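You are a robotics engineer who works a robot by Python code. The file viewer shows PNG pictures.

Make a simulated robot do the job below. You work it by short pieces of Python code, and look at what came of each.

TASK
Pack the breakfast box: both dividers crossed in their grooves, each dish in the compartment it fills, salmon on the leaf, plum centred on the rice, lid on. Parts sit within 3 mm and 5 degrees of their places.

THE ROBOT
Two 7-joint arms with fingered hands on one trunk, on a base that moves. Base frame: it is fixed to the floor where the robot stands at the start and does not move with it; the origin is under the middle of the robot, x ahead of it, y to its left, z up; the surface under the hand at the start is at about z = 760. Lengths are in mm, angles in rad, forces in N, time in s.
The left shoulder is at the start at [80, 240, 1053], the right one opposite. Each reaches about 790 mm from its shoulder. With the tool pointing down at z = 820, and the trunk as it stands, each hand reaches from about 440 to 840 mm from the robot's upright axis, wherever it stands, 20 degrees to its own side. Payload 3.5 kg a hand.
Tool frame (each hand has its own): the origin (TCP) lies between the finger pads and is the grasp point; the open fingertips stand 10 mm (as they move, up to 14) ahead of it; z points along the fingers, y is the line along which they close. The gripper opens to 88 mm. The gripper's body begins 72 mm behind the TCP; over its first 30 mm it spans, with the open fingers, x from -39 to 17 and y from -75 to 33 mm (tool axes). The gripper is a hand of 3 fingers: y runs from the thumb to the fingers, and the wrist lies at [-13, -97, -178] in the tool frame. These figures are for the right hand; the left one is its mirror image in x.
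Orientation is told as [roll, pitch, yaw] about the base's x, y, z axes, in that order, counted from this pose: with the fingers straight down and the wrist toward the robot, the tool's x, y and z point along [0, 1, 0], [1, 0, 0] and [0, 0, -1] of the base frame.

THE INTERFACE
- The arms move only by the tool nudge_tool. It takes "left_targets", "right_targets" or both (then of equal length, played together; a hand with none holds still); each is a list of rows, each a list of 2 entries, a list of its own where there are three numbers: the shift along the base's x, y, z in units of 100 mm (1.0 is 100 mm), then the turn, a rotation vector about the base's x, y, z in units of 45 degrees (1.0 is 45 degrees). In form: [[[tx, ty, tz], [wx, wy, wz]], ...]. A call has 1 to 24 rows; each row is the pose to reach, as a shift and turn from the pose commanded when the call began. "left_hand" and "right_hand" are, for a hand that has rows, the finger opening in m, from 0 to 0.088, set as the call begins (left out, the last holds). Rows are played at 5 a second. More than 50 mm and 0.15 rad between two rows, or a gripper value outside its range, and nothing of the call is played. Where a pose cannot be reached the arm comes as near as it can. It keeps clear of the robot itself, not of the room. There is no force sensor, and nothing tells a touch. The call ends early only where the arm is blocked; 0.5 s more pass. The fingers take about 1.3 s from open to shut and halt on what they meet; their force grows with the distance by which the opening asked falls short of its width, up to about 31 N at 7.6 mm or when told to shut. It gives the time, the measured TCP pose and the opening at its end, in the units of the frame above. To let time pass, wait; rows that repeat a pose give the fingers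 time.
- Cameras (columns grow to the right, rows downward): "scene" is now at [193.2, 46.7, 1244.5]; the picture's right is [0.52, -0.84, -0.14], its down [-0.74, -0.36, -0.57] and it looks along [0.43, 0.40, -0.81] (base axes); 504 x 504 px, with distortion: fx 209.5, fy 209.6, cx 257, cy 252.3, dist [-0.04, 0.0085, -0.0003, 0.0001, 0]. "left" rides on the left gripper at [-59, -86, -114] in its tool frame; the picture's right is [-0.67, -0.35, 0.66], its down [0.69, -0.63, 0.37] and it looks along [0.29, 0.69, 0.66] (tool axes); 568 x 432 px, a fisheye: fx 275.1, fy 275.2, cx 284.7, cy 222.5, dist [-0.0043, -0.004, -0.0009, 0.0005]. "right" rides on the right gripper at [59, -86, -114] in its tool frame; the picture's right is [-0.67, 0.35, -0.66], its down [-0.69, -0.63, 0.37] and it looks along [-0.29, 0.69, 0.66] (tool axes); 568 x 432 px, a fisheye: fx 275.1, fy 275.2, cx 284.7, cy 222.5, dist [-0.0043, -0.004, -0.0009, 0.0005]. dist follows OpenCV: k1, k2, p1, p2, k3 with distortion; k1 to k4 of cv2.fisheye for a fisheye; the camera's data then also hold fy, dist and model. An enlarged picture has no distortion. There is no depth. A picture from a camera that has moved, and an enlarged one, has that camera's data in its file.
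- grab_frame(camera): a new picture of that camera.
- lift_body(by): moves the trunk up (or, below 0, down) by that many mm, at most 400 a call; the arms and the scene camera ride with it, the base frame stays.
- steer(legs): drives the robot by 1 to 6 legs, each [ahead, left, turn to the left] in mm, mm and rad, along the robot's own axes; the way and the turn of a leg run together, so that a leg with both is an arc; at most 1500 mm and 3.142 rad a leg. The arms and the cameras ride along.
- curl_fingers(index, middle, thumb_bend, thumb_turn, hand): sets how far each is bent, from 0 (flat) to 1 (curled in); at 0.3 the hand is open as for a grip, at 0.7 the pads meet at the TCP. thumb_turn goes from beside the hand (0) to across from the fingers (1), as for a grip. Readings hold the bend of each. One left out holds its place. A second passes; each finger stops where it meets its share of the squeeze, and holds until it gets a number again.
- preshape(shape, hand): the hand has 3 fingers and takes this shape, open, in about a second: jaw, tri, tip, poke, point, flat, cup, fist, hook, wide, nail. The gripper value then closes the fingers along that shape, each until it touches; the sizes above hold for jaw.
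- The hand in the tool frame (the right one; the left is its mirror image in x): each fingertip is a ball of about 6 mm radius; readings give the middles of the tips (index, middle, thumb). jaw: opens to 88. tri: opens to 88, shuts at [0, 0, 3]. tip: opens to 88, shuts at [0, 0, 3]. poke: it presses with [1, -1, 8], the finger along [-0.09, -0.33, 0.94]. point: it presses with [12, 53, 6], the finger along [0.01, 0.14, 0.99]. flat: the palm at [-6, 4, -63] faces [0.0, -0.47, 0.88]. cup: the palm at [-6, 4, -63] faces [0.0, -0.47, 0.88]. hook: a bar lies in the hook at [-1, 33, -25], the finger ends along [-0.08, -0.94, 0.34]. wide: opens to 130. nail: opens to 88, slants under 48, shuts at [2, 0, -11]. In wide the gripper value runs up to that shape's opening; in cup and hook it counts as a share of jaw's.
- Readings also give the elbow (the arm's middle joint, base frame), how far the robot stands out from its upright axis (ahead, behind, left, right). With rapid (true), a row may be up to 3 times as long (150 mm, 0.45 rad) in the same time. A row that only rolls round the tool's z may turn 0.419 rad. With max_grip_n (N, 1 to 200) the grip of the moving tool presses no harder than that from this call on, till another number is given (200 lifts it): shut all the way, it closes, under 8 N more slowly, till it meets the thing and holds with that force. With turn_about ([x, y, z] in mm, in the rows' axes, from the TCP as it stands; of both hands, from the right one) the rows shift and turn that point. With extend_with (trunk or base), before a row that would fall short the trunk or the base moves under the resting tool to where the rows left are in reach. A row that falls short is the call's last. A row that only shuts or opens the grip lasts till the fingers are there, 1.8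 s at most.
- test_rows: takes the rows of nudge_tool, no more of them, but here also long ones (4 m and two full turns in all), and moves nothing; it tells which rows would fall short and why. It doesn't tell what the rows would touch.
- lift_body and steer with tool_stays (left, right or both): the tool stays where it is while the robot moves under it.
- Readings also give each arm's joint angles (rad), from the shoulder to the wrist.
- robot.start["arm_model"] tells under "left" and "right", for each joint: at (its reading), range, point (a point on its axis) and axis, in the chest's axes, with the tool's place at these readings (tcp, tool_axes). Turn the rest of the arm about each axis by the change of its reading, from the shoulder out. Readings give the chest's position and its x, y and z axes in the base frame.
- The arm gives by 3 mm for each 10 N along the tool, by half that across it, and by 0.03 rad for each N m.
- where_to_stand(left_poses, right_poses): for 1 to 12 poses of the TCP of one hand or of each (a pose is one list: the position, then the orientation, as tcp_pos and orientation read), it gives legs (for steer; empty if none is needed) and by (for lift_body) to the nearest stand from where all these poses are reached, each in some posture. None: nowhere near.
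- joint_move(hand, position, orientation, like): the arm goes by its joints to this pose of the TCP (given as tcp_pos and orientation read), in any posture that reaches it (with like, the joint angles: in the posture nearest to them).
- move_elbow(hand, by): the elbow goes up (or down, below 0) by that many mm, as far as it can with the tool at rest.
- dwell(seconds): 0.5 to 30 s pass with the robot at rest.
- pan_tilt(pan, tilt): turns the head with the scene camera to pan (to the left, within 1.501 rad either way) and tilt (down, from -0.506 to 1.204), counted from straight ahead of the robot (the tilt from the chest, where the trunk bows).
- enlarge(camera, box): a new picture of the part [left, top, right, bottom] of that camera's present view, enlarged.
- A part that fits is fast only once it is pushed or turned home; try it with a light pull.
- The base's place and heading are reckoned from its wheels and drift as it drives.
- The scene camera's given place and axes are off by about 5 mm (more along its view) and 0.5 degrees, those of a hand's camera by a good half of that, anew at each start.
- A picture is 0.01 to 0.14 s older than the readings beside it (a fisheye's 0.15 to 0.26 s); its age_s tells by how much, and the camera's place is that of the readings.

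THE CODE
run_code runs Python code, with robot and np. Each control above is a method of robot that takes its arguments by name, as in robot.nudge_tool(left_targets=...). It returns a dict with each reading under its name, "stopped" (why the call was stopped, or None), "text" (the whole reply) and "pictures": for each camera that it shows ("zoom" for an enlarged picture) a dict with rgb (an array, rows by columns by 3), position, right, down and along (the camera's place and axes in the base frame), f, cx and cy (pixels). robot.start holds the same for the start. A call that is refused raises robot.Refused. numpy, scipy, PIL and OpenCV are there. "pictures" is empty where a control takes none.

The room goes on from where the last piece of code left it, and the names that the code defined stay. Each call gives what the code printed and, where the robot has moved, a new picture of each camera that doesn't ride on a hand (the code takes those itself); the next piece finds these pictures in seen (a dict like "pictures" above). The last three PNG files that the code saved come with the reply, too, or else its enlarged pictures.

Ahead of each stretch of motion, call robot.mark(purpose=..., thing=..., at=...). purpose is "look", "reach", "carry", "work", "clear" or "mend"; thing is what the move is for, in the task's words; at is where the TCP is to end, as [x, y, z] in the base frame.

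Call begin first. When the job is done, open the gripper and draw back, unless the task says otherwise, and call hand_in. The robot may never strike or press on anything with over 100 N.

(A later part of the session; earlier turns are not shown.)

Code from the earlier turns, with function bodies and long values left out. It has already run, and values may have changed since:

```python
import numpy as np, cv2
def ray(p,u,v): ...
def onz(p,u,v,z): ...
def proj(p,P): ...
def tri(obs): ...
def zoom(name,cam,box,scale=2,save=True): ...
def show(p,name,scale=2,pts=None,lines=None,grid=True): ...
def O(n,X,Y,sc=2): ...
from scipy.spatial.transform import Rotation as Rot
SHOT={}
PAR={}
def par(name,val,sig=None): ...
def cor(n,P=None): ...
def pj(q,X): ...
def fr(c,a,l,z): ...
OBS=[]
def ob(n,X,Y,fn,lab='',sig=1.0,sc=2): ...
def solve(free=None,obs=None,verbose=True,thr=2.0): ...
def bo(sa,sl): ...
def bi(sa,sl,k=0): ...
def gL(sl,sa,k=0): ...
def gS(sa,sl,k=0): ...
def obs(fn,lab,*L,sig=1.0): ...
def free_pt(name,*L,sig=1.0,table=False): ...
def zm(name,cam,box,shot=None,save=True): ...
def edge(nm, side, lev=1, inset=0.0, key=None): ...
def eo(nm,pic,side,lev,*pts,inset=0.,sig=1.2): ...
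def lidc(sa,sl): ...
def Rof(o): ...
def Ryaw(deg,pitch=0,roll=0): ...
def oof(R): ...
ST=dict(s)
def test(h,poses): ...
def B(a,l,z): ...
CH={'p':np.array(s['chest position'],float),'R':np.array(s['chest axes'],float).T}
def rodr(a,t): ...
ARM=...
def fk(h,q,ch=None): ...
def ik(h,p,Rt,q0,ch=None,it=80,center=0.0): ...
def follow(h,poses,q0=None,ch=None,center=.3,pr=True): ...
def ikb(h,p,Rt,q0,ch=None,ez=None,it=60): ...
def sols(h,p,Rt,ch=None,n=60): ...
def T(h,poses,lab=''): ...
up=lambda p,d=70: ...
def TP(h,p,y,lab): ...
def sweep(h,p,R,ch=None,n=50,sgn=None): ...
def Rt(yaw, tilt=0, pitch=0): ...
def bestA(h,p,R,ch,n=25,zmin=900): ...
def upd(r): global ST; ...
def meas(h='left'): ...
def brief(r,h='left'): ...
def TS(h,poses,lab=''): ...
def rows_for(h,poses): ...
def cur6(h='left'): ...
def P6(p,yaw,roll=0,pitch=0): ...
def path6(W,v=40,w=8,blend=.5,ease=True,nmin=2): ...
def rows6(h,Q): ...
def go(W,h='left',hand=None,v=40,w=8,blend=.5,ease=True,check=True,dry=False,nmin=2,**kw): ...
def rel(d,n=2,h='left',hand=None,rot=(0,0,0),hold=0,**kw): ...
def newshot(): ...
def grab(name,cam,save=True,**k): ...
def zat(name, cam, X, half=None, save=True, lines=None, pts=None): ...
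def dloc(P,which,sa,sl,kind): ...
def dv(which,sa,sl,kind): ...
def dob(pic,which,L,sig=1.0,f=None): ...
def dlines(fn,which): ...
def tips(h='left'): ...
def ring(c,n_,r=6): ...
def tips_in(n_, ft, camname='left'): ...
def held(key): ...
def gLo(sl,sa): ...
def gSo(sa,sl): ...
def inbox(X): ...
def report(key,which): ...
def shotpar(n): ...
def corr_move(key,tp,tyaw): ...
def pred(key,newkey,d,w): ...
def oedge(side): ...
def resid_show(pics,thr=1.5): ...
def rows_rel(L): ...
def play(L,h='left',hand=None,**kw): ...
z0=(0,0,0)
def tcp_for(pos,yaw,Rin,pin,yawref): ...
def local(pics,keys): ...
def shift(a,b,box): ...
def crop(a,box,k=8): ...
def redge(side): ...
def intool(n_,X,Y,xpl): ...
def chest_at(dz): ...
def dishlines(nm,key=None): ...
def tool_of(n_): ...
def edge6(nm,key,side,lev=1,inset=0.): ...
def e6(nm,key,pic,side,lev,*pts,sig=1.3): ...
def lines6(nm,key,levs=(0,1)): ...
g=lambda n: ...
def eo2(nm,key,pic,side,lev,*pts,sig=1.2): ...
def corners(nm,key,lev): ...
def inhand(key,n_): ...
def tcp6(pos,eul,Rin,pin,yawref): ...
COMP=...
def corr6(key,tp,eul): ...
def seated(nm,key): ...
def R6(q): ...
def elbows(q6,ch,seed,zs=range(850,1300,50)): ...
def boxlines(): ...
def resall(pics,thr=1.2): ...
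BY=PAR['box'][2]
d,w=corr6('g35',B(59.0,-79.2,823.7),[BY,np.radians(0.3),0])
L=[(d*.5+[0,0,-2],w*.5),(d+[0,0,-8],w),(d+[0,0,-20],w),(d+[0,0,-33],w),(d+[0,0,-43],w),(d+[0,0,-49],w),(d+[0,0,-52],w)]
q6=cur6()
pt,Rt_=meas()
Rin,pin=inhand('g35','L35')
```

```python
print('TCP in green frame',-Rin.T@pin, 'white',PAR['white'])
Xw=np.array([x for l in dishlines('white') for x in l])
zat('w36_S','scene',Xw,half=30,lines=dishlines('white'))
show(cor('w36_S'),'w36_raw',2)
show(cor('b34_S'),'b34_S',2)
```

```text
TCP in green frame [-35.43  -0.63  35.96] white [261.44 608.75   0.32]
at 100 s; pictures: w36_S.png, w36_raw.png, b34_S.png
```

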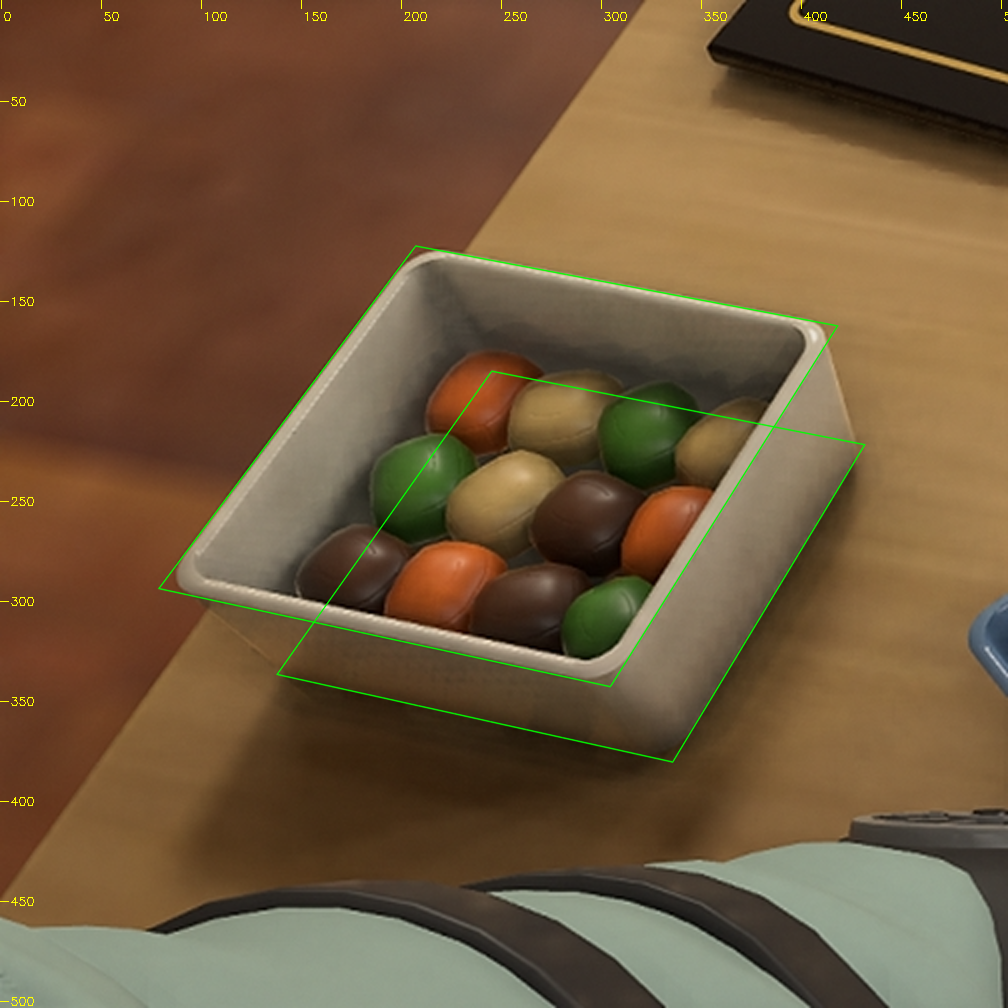

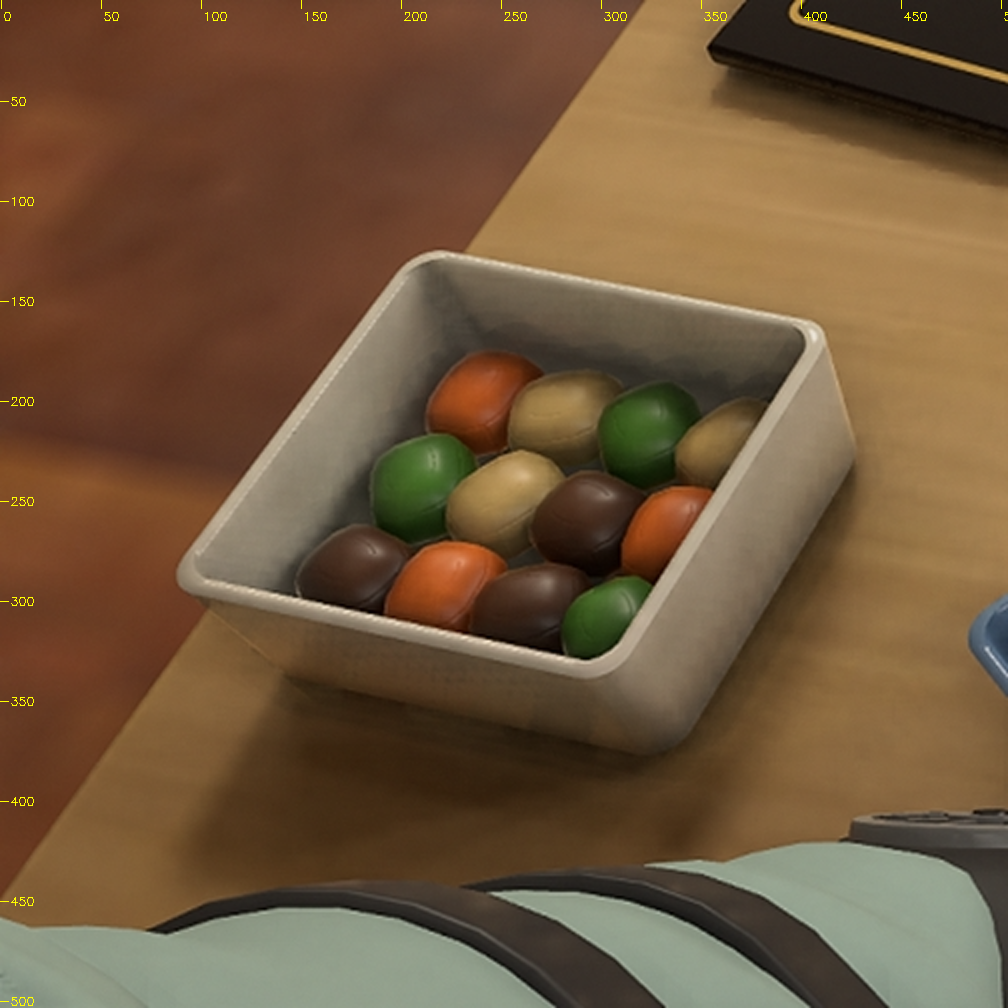

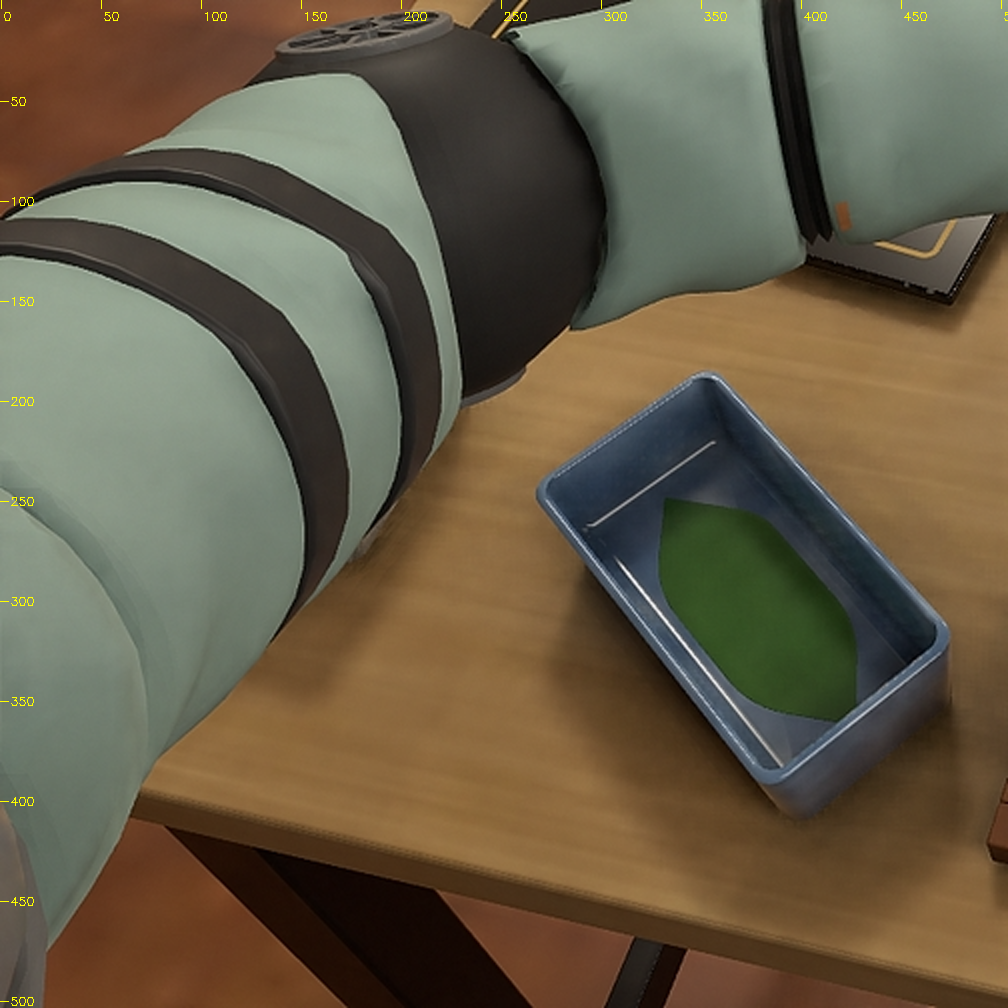

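```python
par('blue2',[330,400,-0.3])
eo2('blue','blue2','b34_S','L',1,(550,475),(688,376))
eo2('blue','blue2','b34_S','B',1,(728,382),(942,622))
eo2('blue','blue2','b34_S','R',1,(940,660),(790,779))
eo2('blue','blue2','b34_S','F',1,(542,507),(753,773))
local(['b34_S'],['blue2']); resall(['b34_S'])
cw=PAR['white']; yw=np.degrees(cw[2])
gW=P6(fr(cw,-45.3,0,758+36.5),yw,0,-22); print(gW)
pW=P6(B(-41.2,-79.4+45.3,764.1+14+36.5),np.degrees(BY)-90,0,-25); print(pW)
for q in (gW,pW):
    print(q.round(1)); elbows(q,CH,ST['left_joint angles'],zs=range(850,1250,50))
up=cur6(); up[2]=870
pre=gW.copy(); pre[2]+=35
mid=pre.copy(); mid[2]=880
go([up,mid,pre],v=45,w=8,blend=[(.6,.3),(.3,.8)],dry=True)
```

```text
blue2 [297.7201, 404.5489, -0.258] [1.068, 1.176, 0.006]
sh_scene34 [0.0019, 0.0302, 0.0314, -0.0001, 0.0001, -0.0001] [0.6, 0.597, 0.596, 0.001, 0.001, 0.001]
  r b34_S blueL1 (688, 376) [1.6]
[218.46 594.42 794.5    0.   -22.    18.43]
[411.38 136.86 814.6    0.   -25.   -70.63]
[218.5 594.4 794.5   0.  -22.   18.4]
    [-0.43  0.25  0.84  1.71  1.5  -0.87 -0.66] [-105.  327.  950.] marg 0.65
    [-0.61  0.47  0.58  1.7   1.55 -0.52 -0.63] [-145.  378. 1000.] marg 0.54
    [-0.72  0.7   0.37  1.69  1.64 -0.21 -0.65] [-155.  424. 1050.] marg 0.43
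    [-0.79  0.94  0.17  1.68  1.38  0.09 -0.34] [-142.  468. 1100.] marg 0.36
    [-0.81  1.21 -0.08  1.68  1.57  0.43 -0.45] [-103.  507. 1150.] marg 0.34
    [-0.5   1.59 -0.75  1.7   1.65  0.92 -0.42] [  -9.  539. 1200.] marg 0.65
[411.4 136.9 814.6   0.  -25.  -70.6]
    [ 0.19  0.55 -0.31  1.69  1.8  -1.14 -0.84] [ 97. 387. 950.] marg 0.83
    [ 0.32  0.81 -0.64  1.69  1.97 -0.77 -0.97] [ 130.  440. 1000.] marg 0.82
    [ 0.52  0.98 -0.98  1.7   2.25 -0.49 -1.23] [ 167.  464. 1050.] marg 0.61
16 rows every row is in reach
left fingertips at the last pose, as now bent (base frame): [[227.0, 591.0, 825.0], [223.0, 605.0, 826.0], [216.0, 593.0, 824.0]]
[[487.1 115.1 825.9  -0.7 -25.4  19.5]
 [478.9 129.7 853.1  -0.7 -25.3  19.4]
 [458.6 165.9 864.9  -0.7 -25.1  19.4]
 [437.6 203.4 870.1  -0.6 -24.8  19.3]
 [416.5 241.1 872.5  -0.5 -24.5  19.2]
 [395.3 278.9 873.4  -0.5 -24.3  19.1]
 [374.1 316.7 874.2  -0.4 -24.   19. ]
 [352.9 354.5 875.   -0.4 -23.7  19. ]
 [331.8 392.3 875.8  -0.3 -23.5  18.9]
 [310.6 430.  876.6  -0.3 -23.2  18.8]
 [289.4 467.8 877.2  -0.2 -22.9  18.7]
 [268.2 505.6 876.3  -0.1 -22.6  18.6]
 [247.2 543.2 872.3  -0.1 -22.4  18.5]
 [226.8 579.5 861.   -0.  -22.1  18.5]
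 [218.7 594.  842.5  -0.  -22.   18.4]
 [218.5 594.4 829.5   0.  -22.   18.4]]
at 100 s; pictures: scene
```

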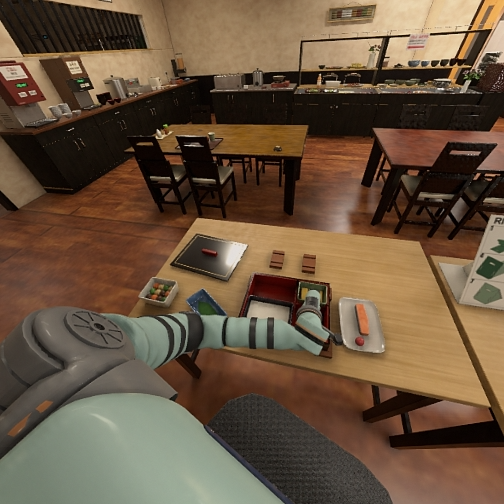

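```python
p0=meas()[0]
robot.mark(purpose='clear',thing='green dish',at=(p0+[0,0,36]).round().tolist())
r=play([([0,0,0],z0),([0,0,0],z0),([0,0,5],z0),([0,0,18],z0),([0,0,36],z0)],hand=18); newshot()
zm('g37_A','left',[250,160,450,360],save=False); show(cor('g37_A'),'g37_A',2)
zm('g37_S','scene',[268,262,352,346],save=False); show(cor('g37_S'),'g37_S',2)
```

```text
t 102.6 stopped None pos [489.6, 115.6, 842.5] ori [ -0.52 -25.21  19.42] open 19.9 q [0.489, 0.393, -0.913, 1.798, 0.052, -1.799, 1.957] elb [178.5, 323.7, 950.9] chest [-3.7, -1.0, 1208.9] base [1.5, -4.9, -0.001]
at 103 s; pictures: scene, g37_A.png, g37_S.png
```

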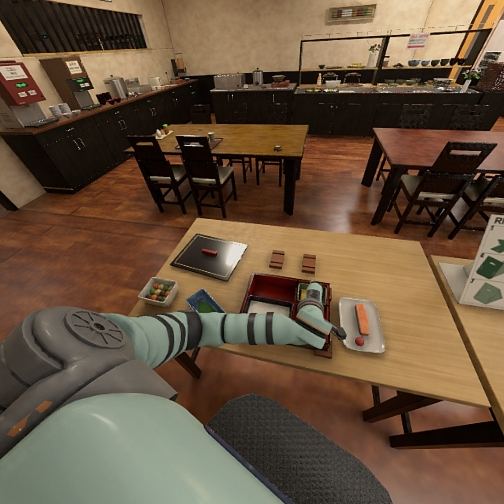

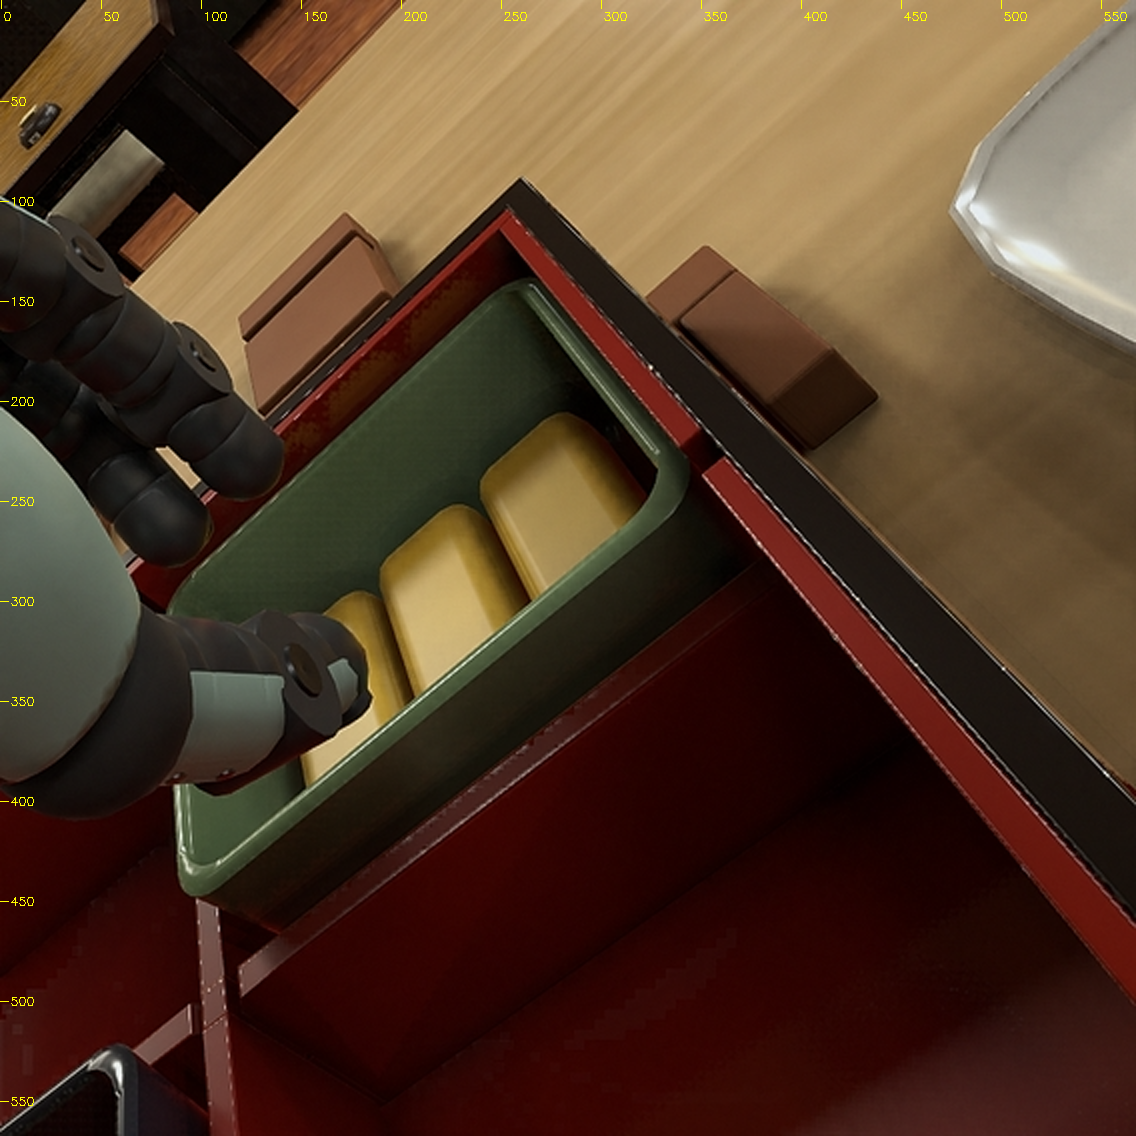

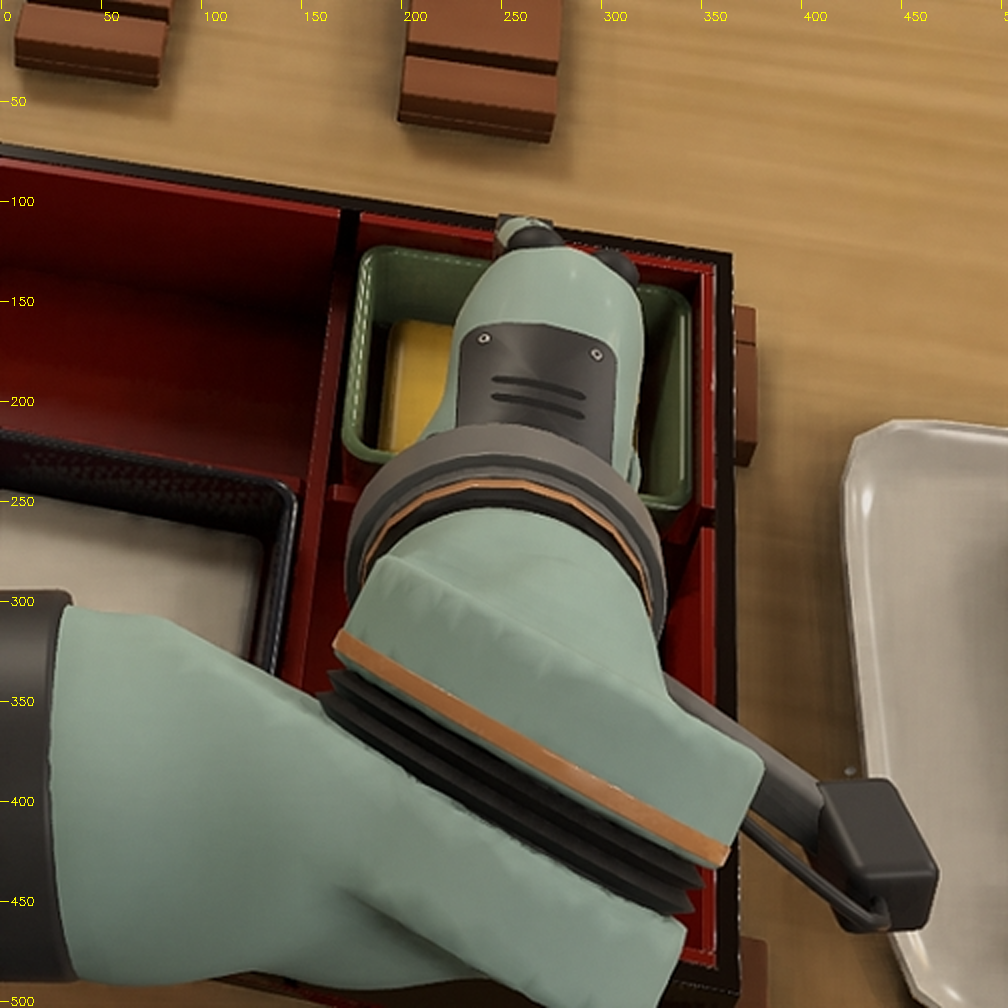

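```python
robot.mark(purpose='reach',thing='white dish',at=gW[:3].round().tolist())
c=cur6(); pre=gW.copy(); pre[2]+=30
a=c+(pre-c)*.15; a[2]=872; b=c+(pre-c)*.93; b[2]=868
r=go([a,b,pre],v=45,w=8,blend=[(.9,.3),(.3,.9)]); newshot()
grab('L38','left',save=False)
zat('w38_L','left',Xw,lines=dishlines('white')); show(cor('w38_L'),'w38_raw',2)
zm('g38_S','scene',[235,258,345,368],save=False); show(cor('g38_S'),'g38_S',2)
```

```text
15 rows; err [ 0.54  0.18  0.6   0.06 -0.17  0.13]
t 106.8 stopped None pos [219.0, 594.6, 825.1] ori [  0.06 -22.17  18.56] open 19.9 q [-0.934, 1.45, -0.131, 1.787, -1.127, -0.663, 3.018] elb [-69.0, 530.7, 1209.8] chest [-4.6, 1.3, 1206.1] base [1.5, -4.9, -0.001]
at 107 s; pictures: scene, w38_L.png, w38_raw.png, g38_S.png
```

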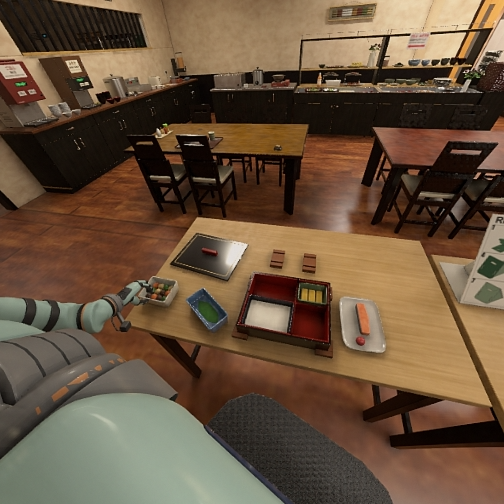

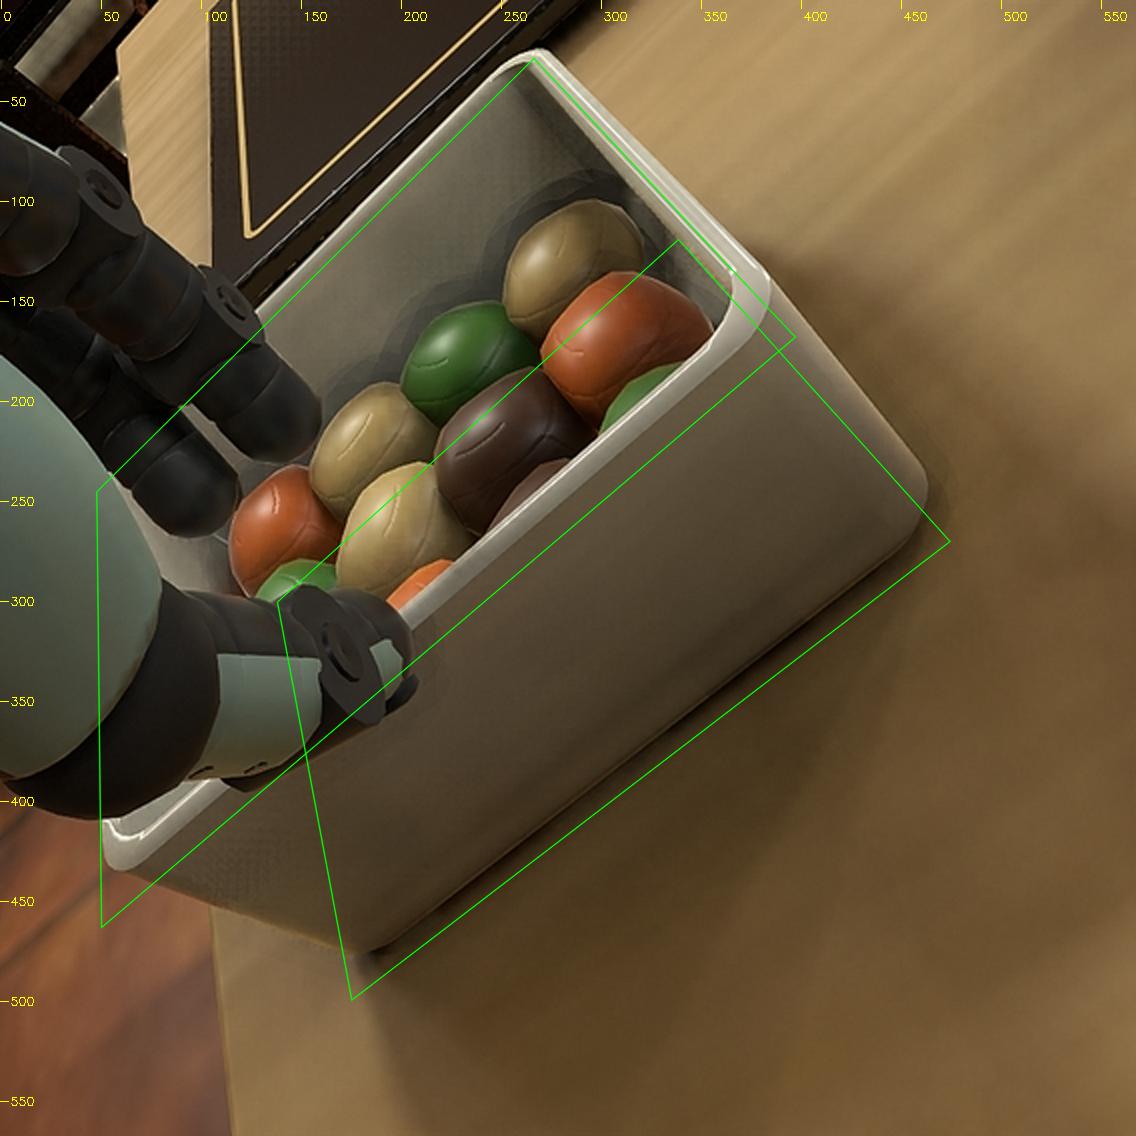

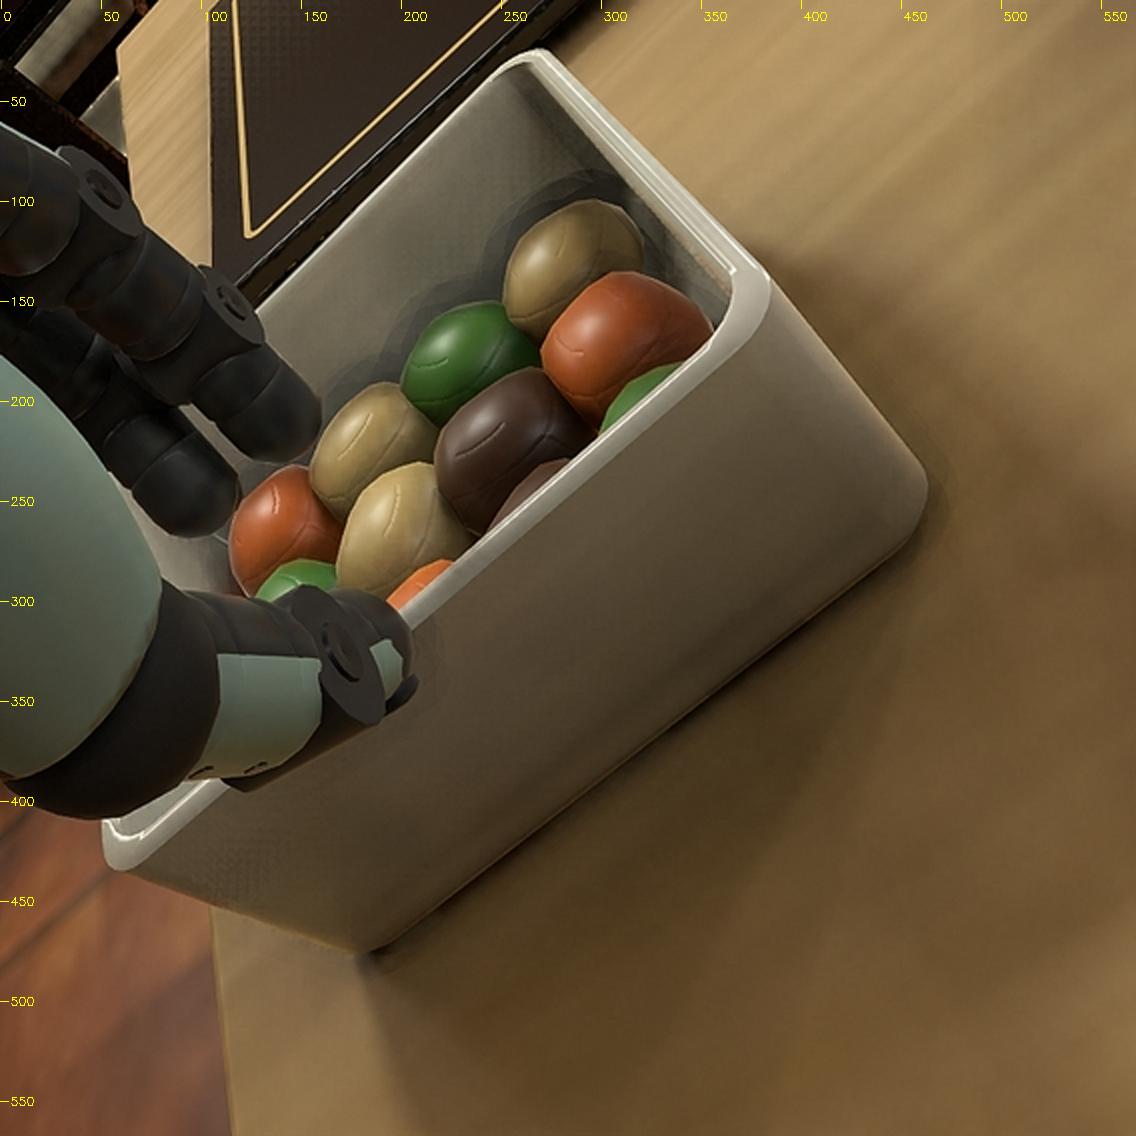

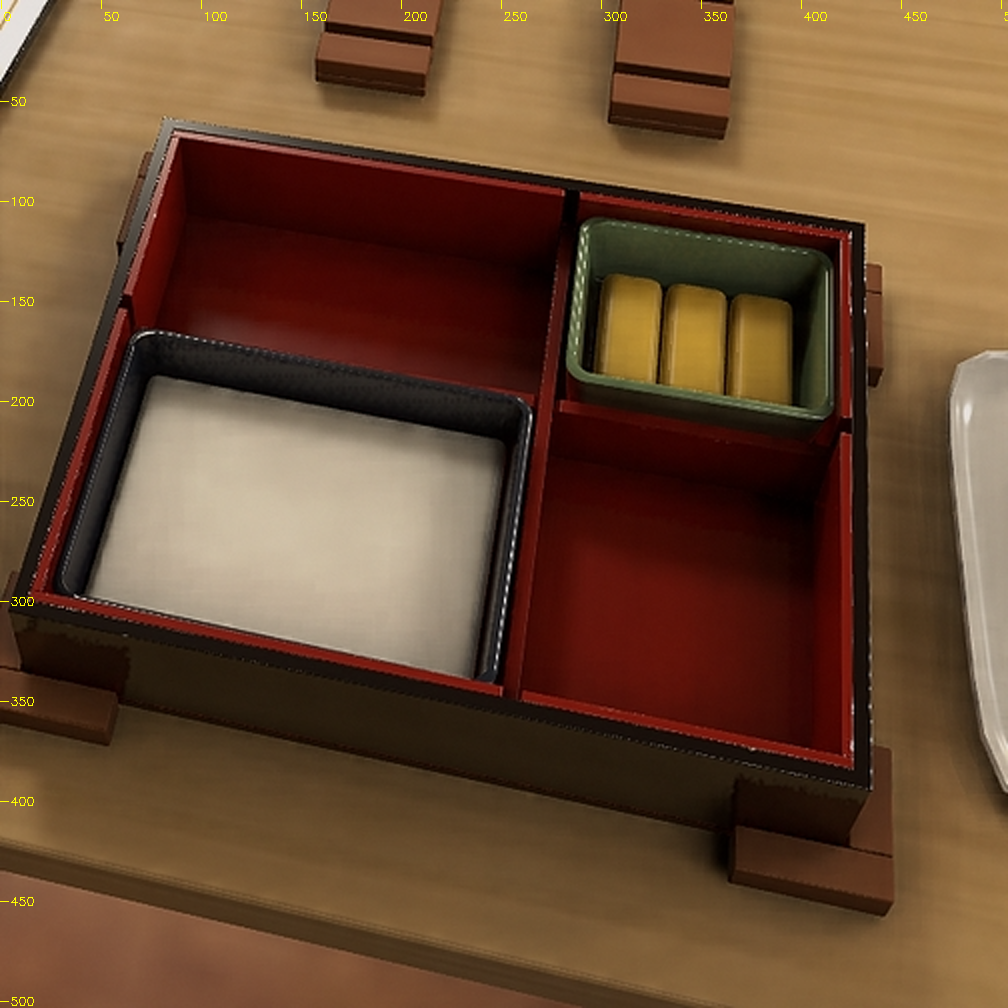

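```python
def boxobs(pic,cBL=None,cBR=None,cFR=None,cFL=None):
    for c,s in ((cBL,(1,1)),(cBR,(1,-1)),(cFR,(-1,-1)),(cFL,(-1,1))):
        if c: ob(pic,*c,bo(*s),'bo'+str(s))
boxobs('g38_S',(164,118),(865,224),(872,790),(8,611))
par('greenF',np.r_[B(59.3,-79.4,0)[:2],BY]); eg=seated('green','greenF')
for sd,pts in (('B',[(610,218),(800,247)]),('L',[(579,240),(567,355)]),('R',[(833,275),(834,400)]),('F',[(600,386),(800,419)])):
    for x,y in pts: ob('g38_S',x,y,eg(sd),'gF'+sd,1.3)
local(['g38_S'],['greenF']); resall(['g38_S']); print(inbox(np.r_[PAR['greenF'][:2],0])[:2]-COMP['BR'],np.degrees(PAR['greenF'][2]-BY))
eo('white','w38_L','B',1,(270,293),(490,74))
eo('white','w38_L','R',1,(570,68),(750,250))
eo('white','w38_L','F',1,(700,376),(430,608),sig=2)
eo('white','w38_L','F',0,(880,562),(420,922))
eo('white','w36_S','B',1,(460,252),(790,315))
eo('white','w36_S','L',1,(390,278),(185,556))
eo('white','w36_S','R',1,(815,362),(635,655))
eo('white','w36_S','F',1,(220,600),(570,675))
eo('white','w36_S','F',0,(320,683),(620,750),sig=2)
local(['w38_L','w36_S'],['white']); resall(['w38_L','w36_S'])
pt,Rtl=tool_of('w38_L'); print(pt,meas()[0])
show(cor('w38_L'),'o1',2,lines=dishlines('white'))
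```

```text
greenF [522.353, 127.1949, 0.3447] [0.703, 0.599, 0.012]
sh_scene38 [0.0257, -0.0019, 0.0397, 0.0001, 0.0001, -0.0001] [0.479, 0.481, 0.541, 0.001, 0.001, 0.001]
[ 1.04 -0.64] 0.38300577416441767
white [262.3423, 607.2609, 0.3254] [0.921, 0.988, 0.004]
sh_scene36 [0.2289, 0.0751, 0.1493, -0.0002, 0.0007, -0.0002] [0.59, 0.549, 0.594, 0.001, 0.001, 0.001]
sh_left38 [1.2372, 2.6333, 0.5955, -0.0007, 0.0003, 0.0002] [0.79, 0.873, 0.855, 0.002, 0.001, 0.001]
  r w38_L whiteF1 (430, 608) [-1.7]
[217.75 594.78 822.28] [219.  594.6 825.1]
at 107 s; pictures: o1.png
```

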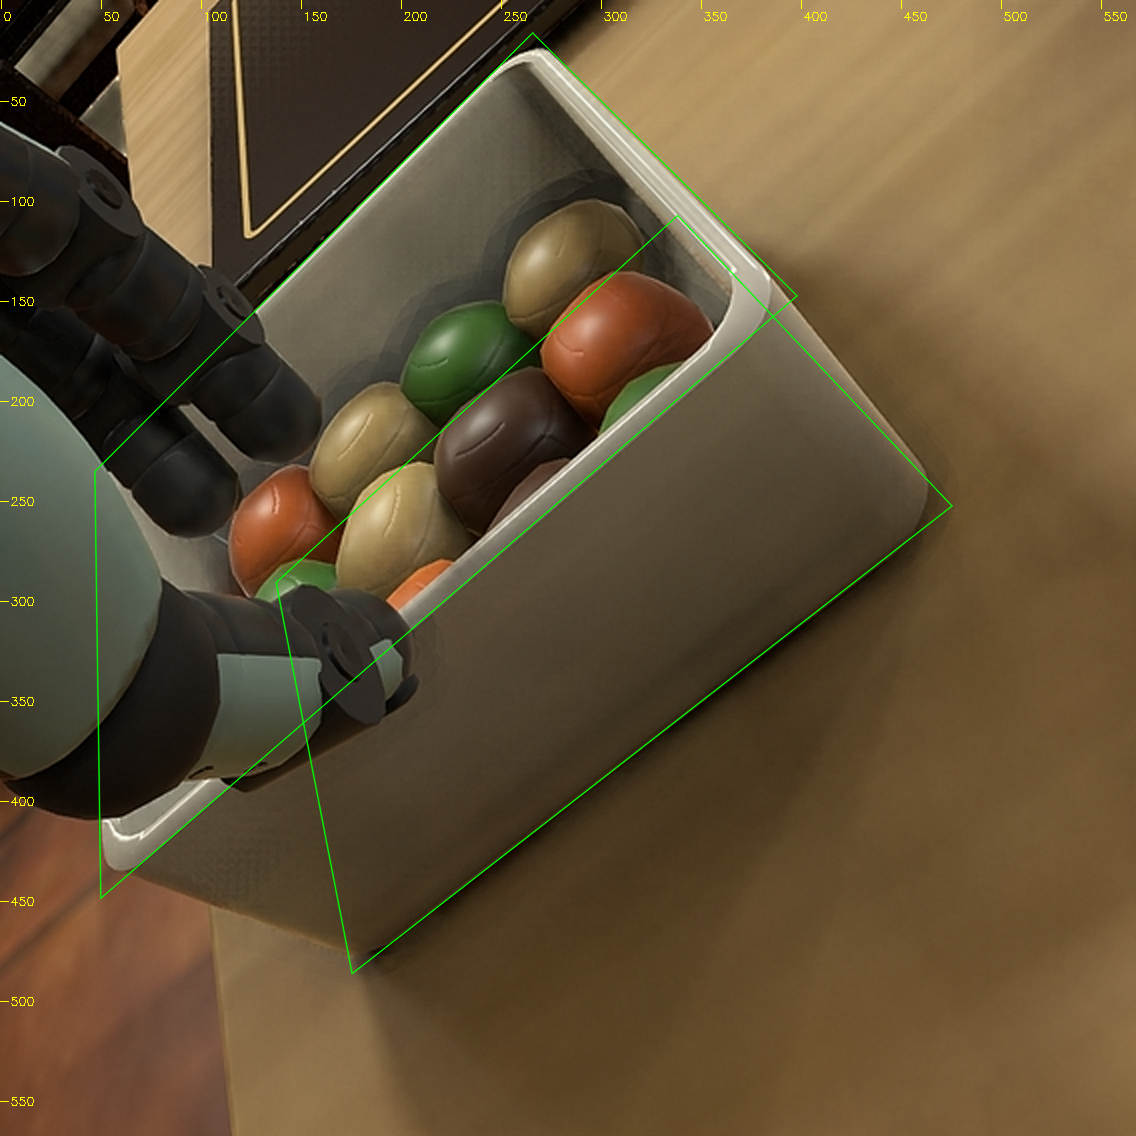

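```python
cw=PAR['white']; tgt=fr(cw,-45.2,0,758+36.3); d=tgt-pt; print(d, ARM['left']['rng'])
L=[(np.r_[d[:2],d[2]*.35],z0),(np.r_[d[:2],d[2]*.8],z0),(d,z0)]
print(robot.test_rows(left_targets=rows_rel(L))['text'])
hov=P6(B(-41.2,-79.4+45.3,821+36.5),np.degrees(BY)-90,0,-24)
c=cur6(); u=c.copy(); u[2]=875; m=hov.copy(); m[2]=878
go([u,m,hov],v=35,w=6,blend=[(.8,.2),(.2,.9)],dry=True)
```

```text
[  1.77  -1.97 -27.98] [[-1.15  2.97]
 [-0.4   2.57]
 [-2.57  2.57]
 [ 0.03  2.51]
 [-2.86  2.86]
 [-2.86  2.86]
 [-3.    3.  ]]
every row is in reach
left fingertips at the last pose, as now bent (base frame): [[236.0, 592.0, 799.0], [232.0, 606.0, 799.0], [207.0, 588.0, 788.0]]
18 rows every row is in reach
left fingertips at the last pose, as now bent (base frame): [[411.0, 121.0, 860.0], [424.0, 125.0, 860.0], [406.0, 150.0, 848.0]]
[[219.1 594.3 838.8   0.1 -22.2  18.5]
 [225.  580.2 860.4   0.1 -22.2  15.8]
 [237.4 550.8 871.4   0.1 -22.3  10. ]
 [250.1 520.6 875.    0.  -22.5   4.1]
 [262.8 490.4 875.7   0.  -22.6  -1.7]
 [275.5 460.2 875.9   0.  -22.7  -7.6]
 [288.2 430.  876.1   0.  -22.8 -13.5]
 [300.8 399.9 876.3   0.  -23.  -19.4]
 [313.5 369.7 876.5   0.  -23.1 -25.3]
 [326.2 339.5 876.7   0.  -23.2 -31.1]
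 [338.9 309.3 876.9   0.  -23.3 -37. ]
 [351.6 279.1 877.1   0.  -23.4 -42.9]
 [364.3 248.9 877.3   0.  -23.6 -48.8]
 [377.  218.7 877.4   0.  -23.7 -54.7]
 [389.6 188.6 876.5   0.  -23.8 -60.6]
 [402.3 158.4 872.9   0.  -23.9 -66.4]
 [409.7 140.7 866.3   0.  -24.  -69.9]
 [411.4 136.9 857.5   0.  -24.  -70.6]]
at 107 s; pictures: scene
```

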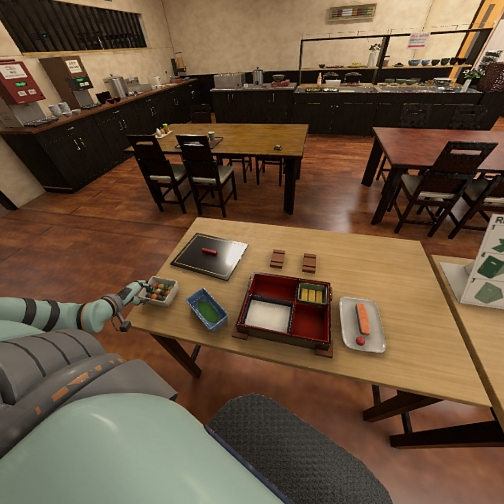

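```python
robot.mark(purpose='reach',thing='white dish',at=tgt.round().tolist())
r=play(L); newshot()
zat('w39_L','left',Xw,lines=dishlines('white')); show(cor('w39_L'),'w39_raw',2)
```

```text
t 107.9 stopped None pos [221.0, 592.4, 796.2] ori [  0.06 -22.17  18.56] open 19.9 q [-0.824, 1.286, -0.133, 1.714, -1.248, -0.524, 2.922] elb [-88.7, 515.0, 1164.2] chest [-4.9, 1.3, 1206.4] base [1.5, -4.9, -0.001]
at 108 s; pictures: scene, w39_L.png, w39_raw.png
```

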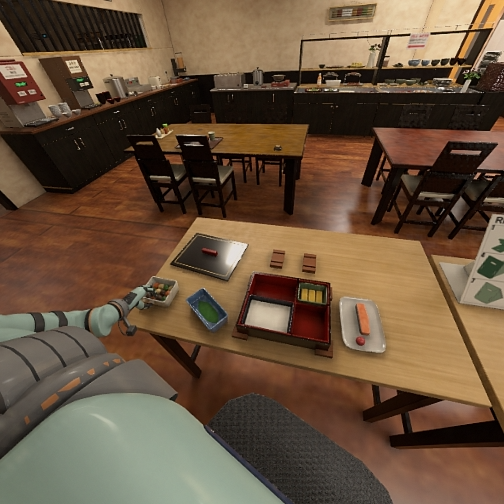

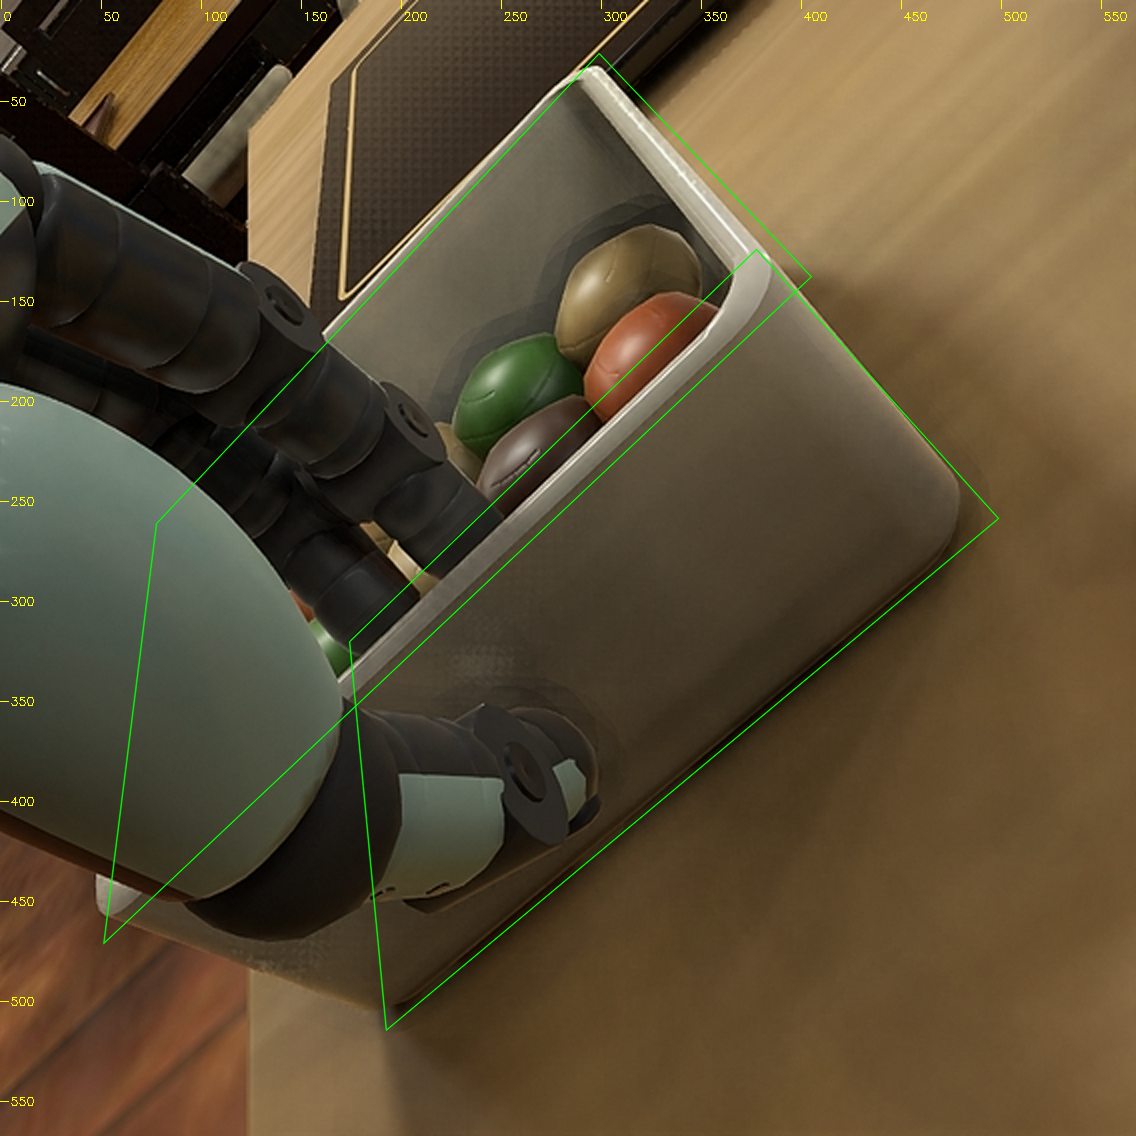

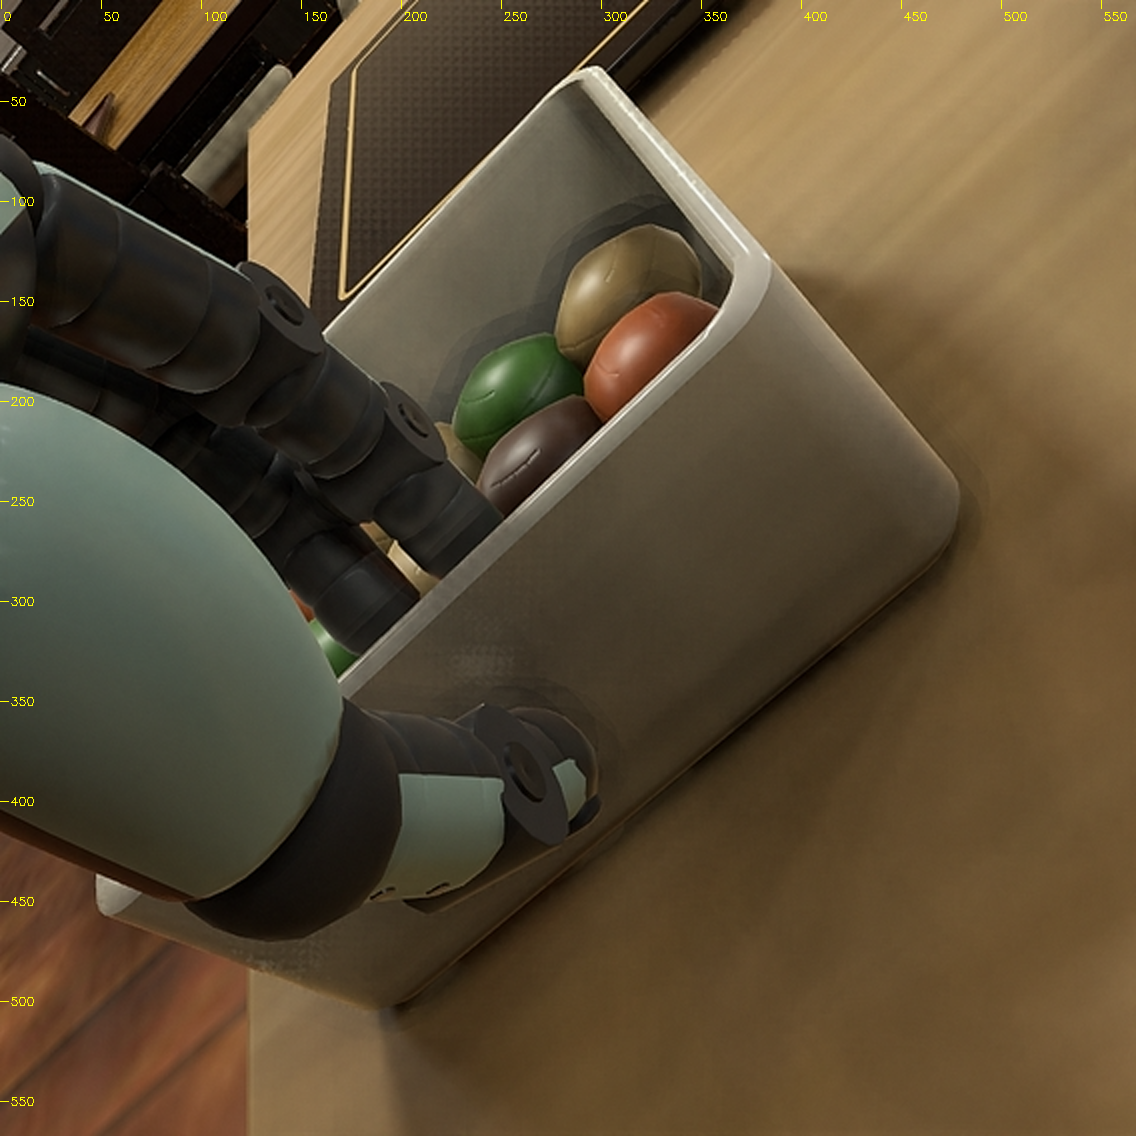

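```python
eo('white','w39_L','B',1,(335,322),(540,101))
eo('white','w39_L','R',1,(620,83),(750,232))
eo('white','w39_L','F',1,(700,370),(380,669),sig=2)
eo('white','w39_L','F',0,(920,572),(440,975))
def only_shot(pic):
    shotpar(pic); solve(free=['sh_'+SHOT[pic]],obs=[o for o in OBS if SHOT[o[0]]==SHOT[pic]],verbose=False); resall([pic]); print(PAR['sh_'+SHOT[pic]])
only_shot('w39_L')
pt,Rtl=tool_of('w39_L'); print(pt,meas()[0],tgt)
```

```text
r w39_L whiteR1 (620, 83) [-1.4]
  r w39_L whiteR1 (750, 232) [1.3]
  r w39_L whiteF1 (700, 370) [1.4]
[ 1.55 -0.13  0.2  -0.    0.    0.  ]
[219.4  592.1  795.23] [221.  592.4 796.2] [219.51 592.81 794.3 ]
at 108 s; pictures: none, as the robot has not moved
```

```python
r=rel([0,0,-0.8],1,hand=0,hold=3); print(ST['left_fingertips'])
robot.mark(purpose='carry',thing='white dish',at=hov[:3].round().tolist())
r=play([([0,0,3],z0),([0,0,9],z0),([0,0,18],z0),([0,0,24],z0)]); print(ST['left_fingertips']); newshot()
Xw2=Xw+[0,0,22]
zat('w40_L','left',Xw2); zat('w40_S','scene',Xw2,half=30)
```

```text
t 109.8 stopped None pos [220.0, 592.3, 795.3] ori [  0.06 -22.17  18.56] open 0.0 q [-0.81, 1.258, -0.129, 1.698, -1.274, -0.499, 2.909] elb [-92.8, 513.5, 1163.7] chest [-6.2, -0.4, 1209.4] base [1.5, -4.9, -0.001]
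[[-5.0, 4.4, 4.4], [9.1, 4.9, 3.2], [-0.4, -4.6, 2.9]]
t 111.2 stopped None pos [220.7, 592.5, 819.3] ori [  0.06 -21.94  18.62] open 0.0 q [-0.904, 1.218, 0.033, 1.768, -1.244, -0.393, 2.791] elb [-112.5, 506.4, 1170.7] chest [-6.9, 1.4, 1211.5] base [1.5, -4.9, -0.001]
[[-5.0, 4.4, 4.4], [9.2, 6.1, 3.3], [-0.3, -4.3, 0.9]]
at 111 s; pictures: scene, w40_L.png, w40_S.png
```

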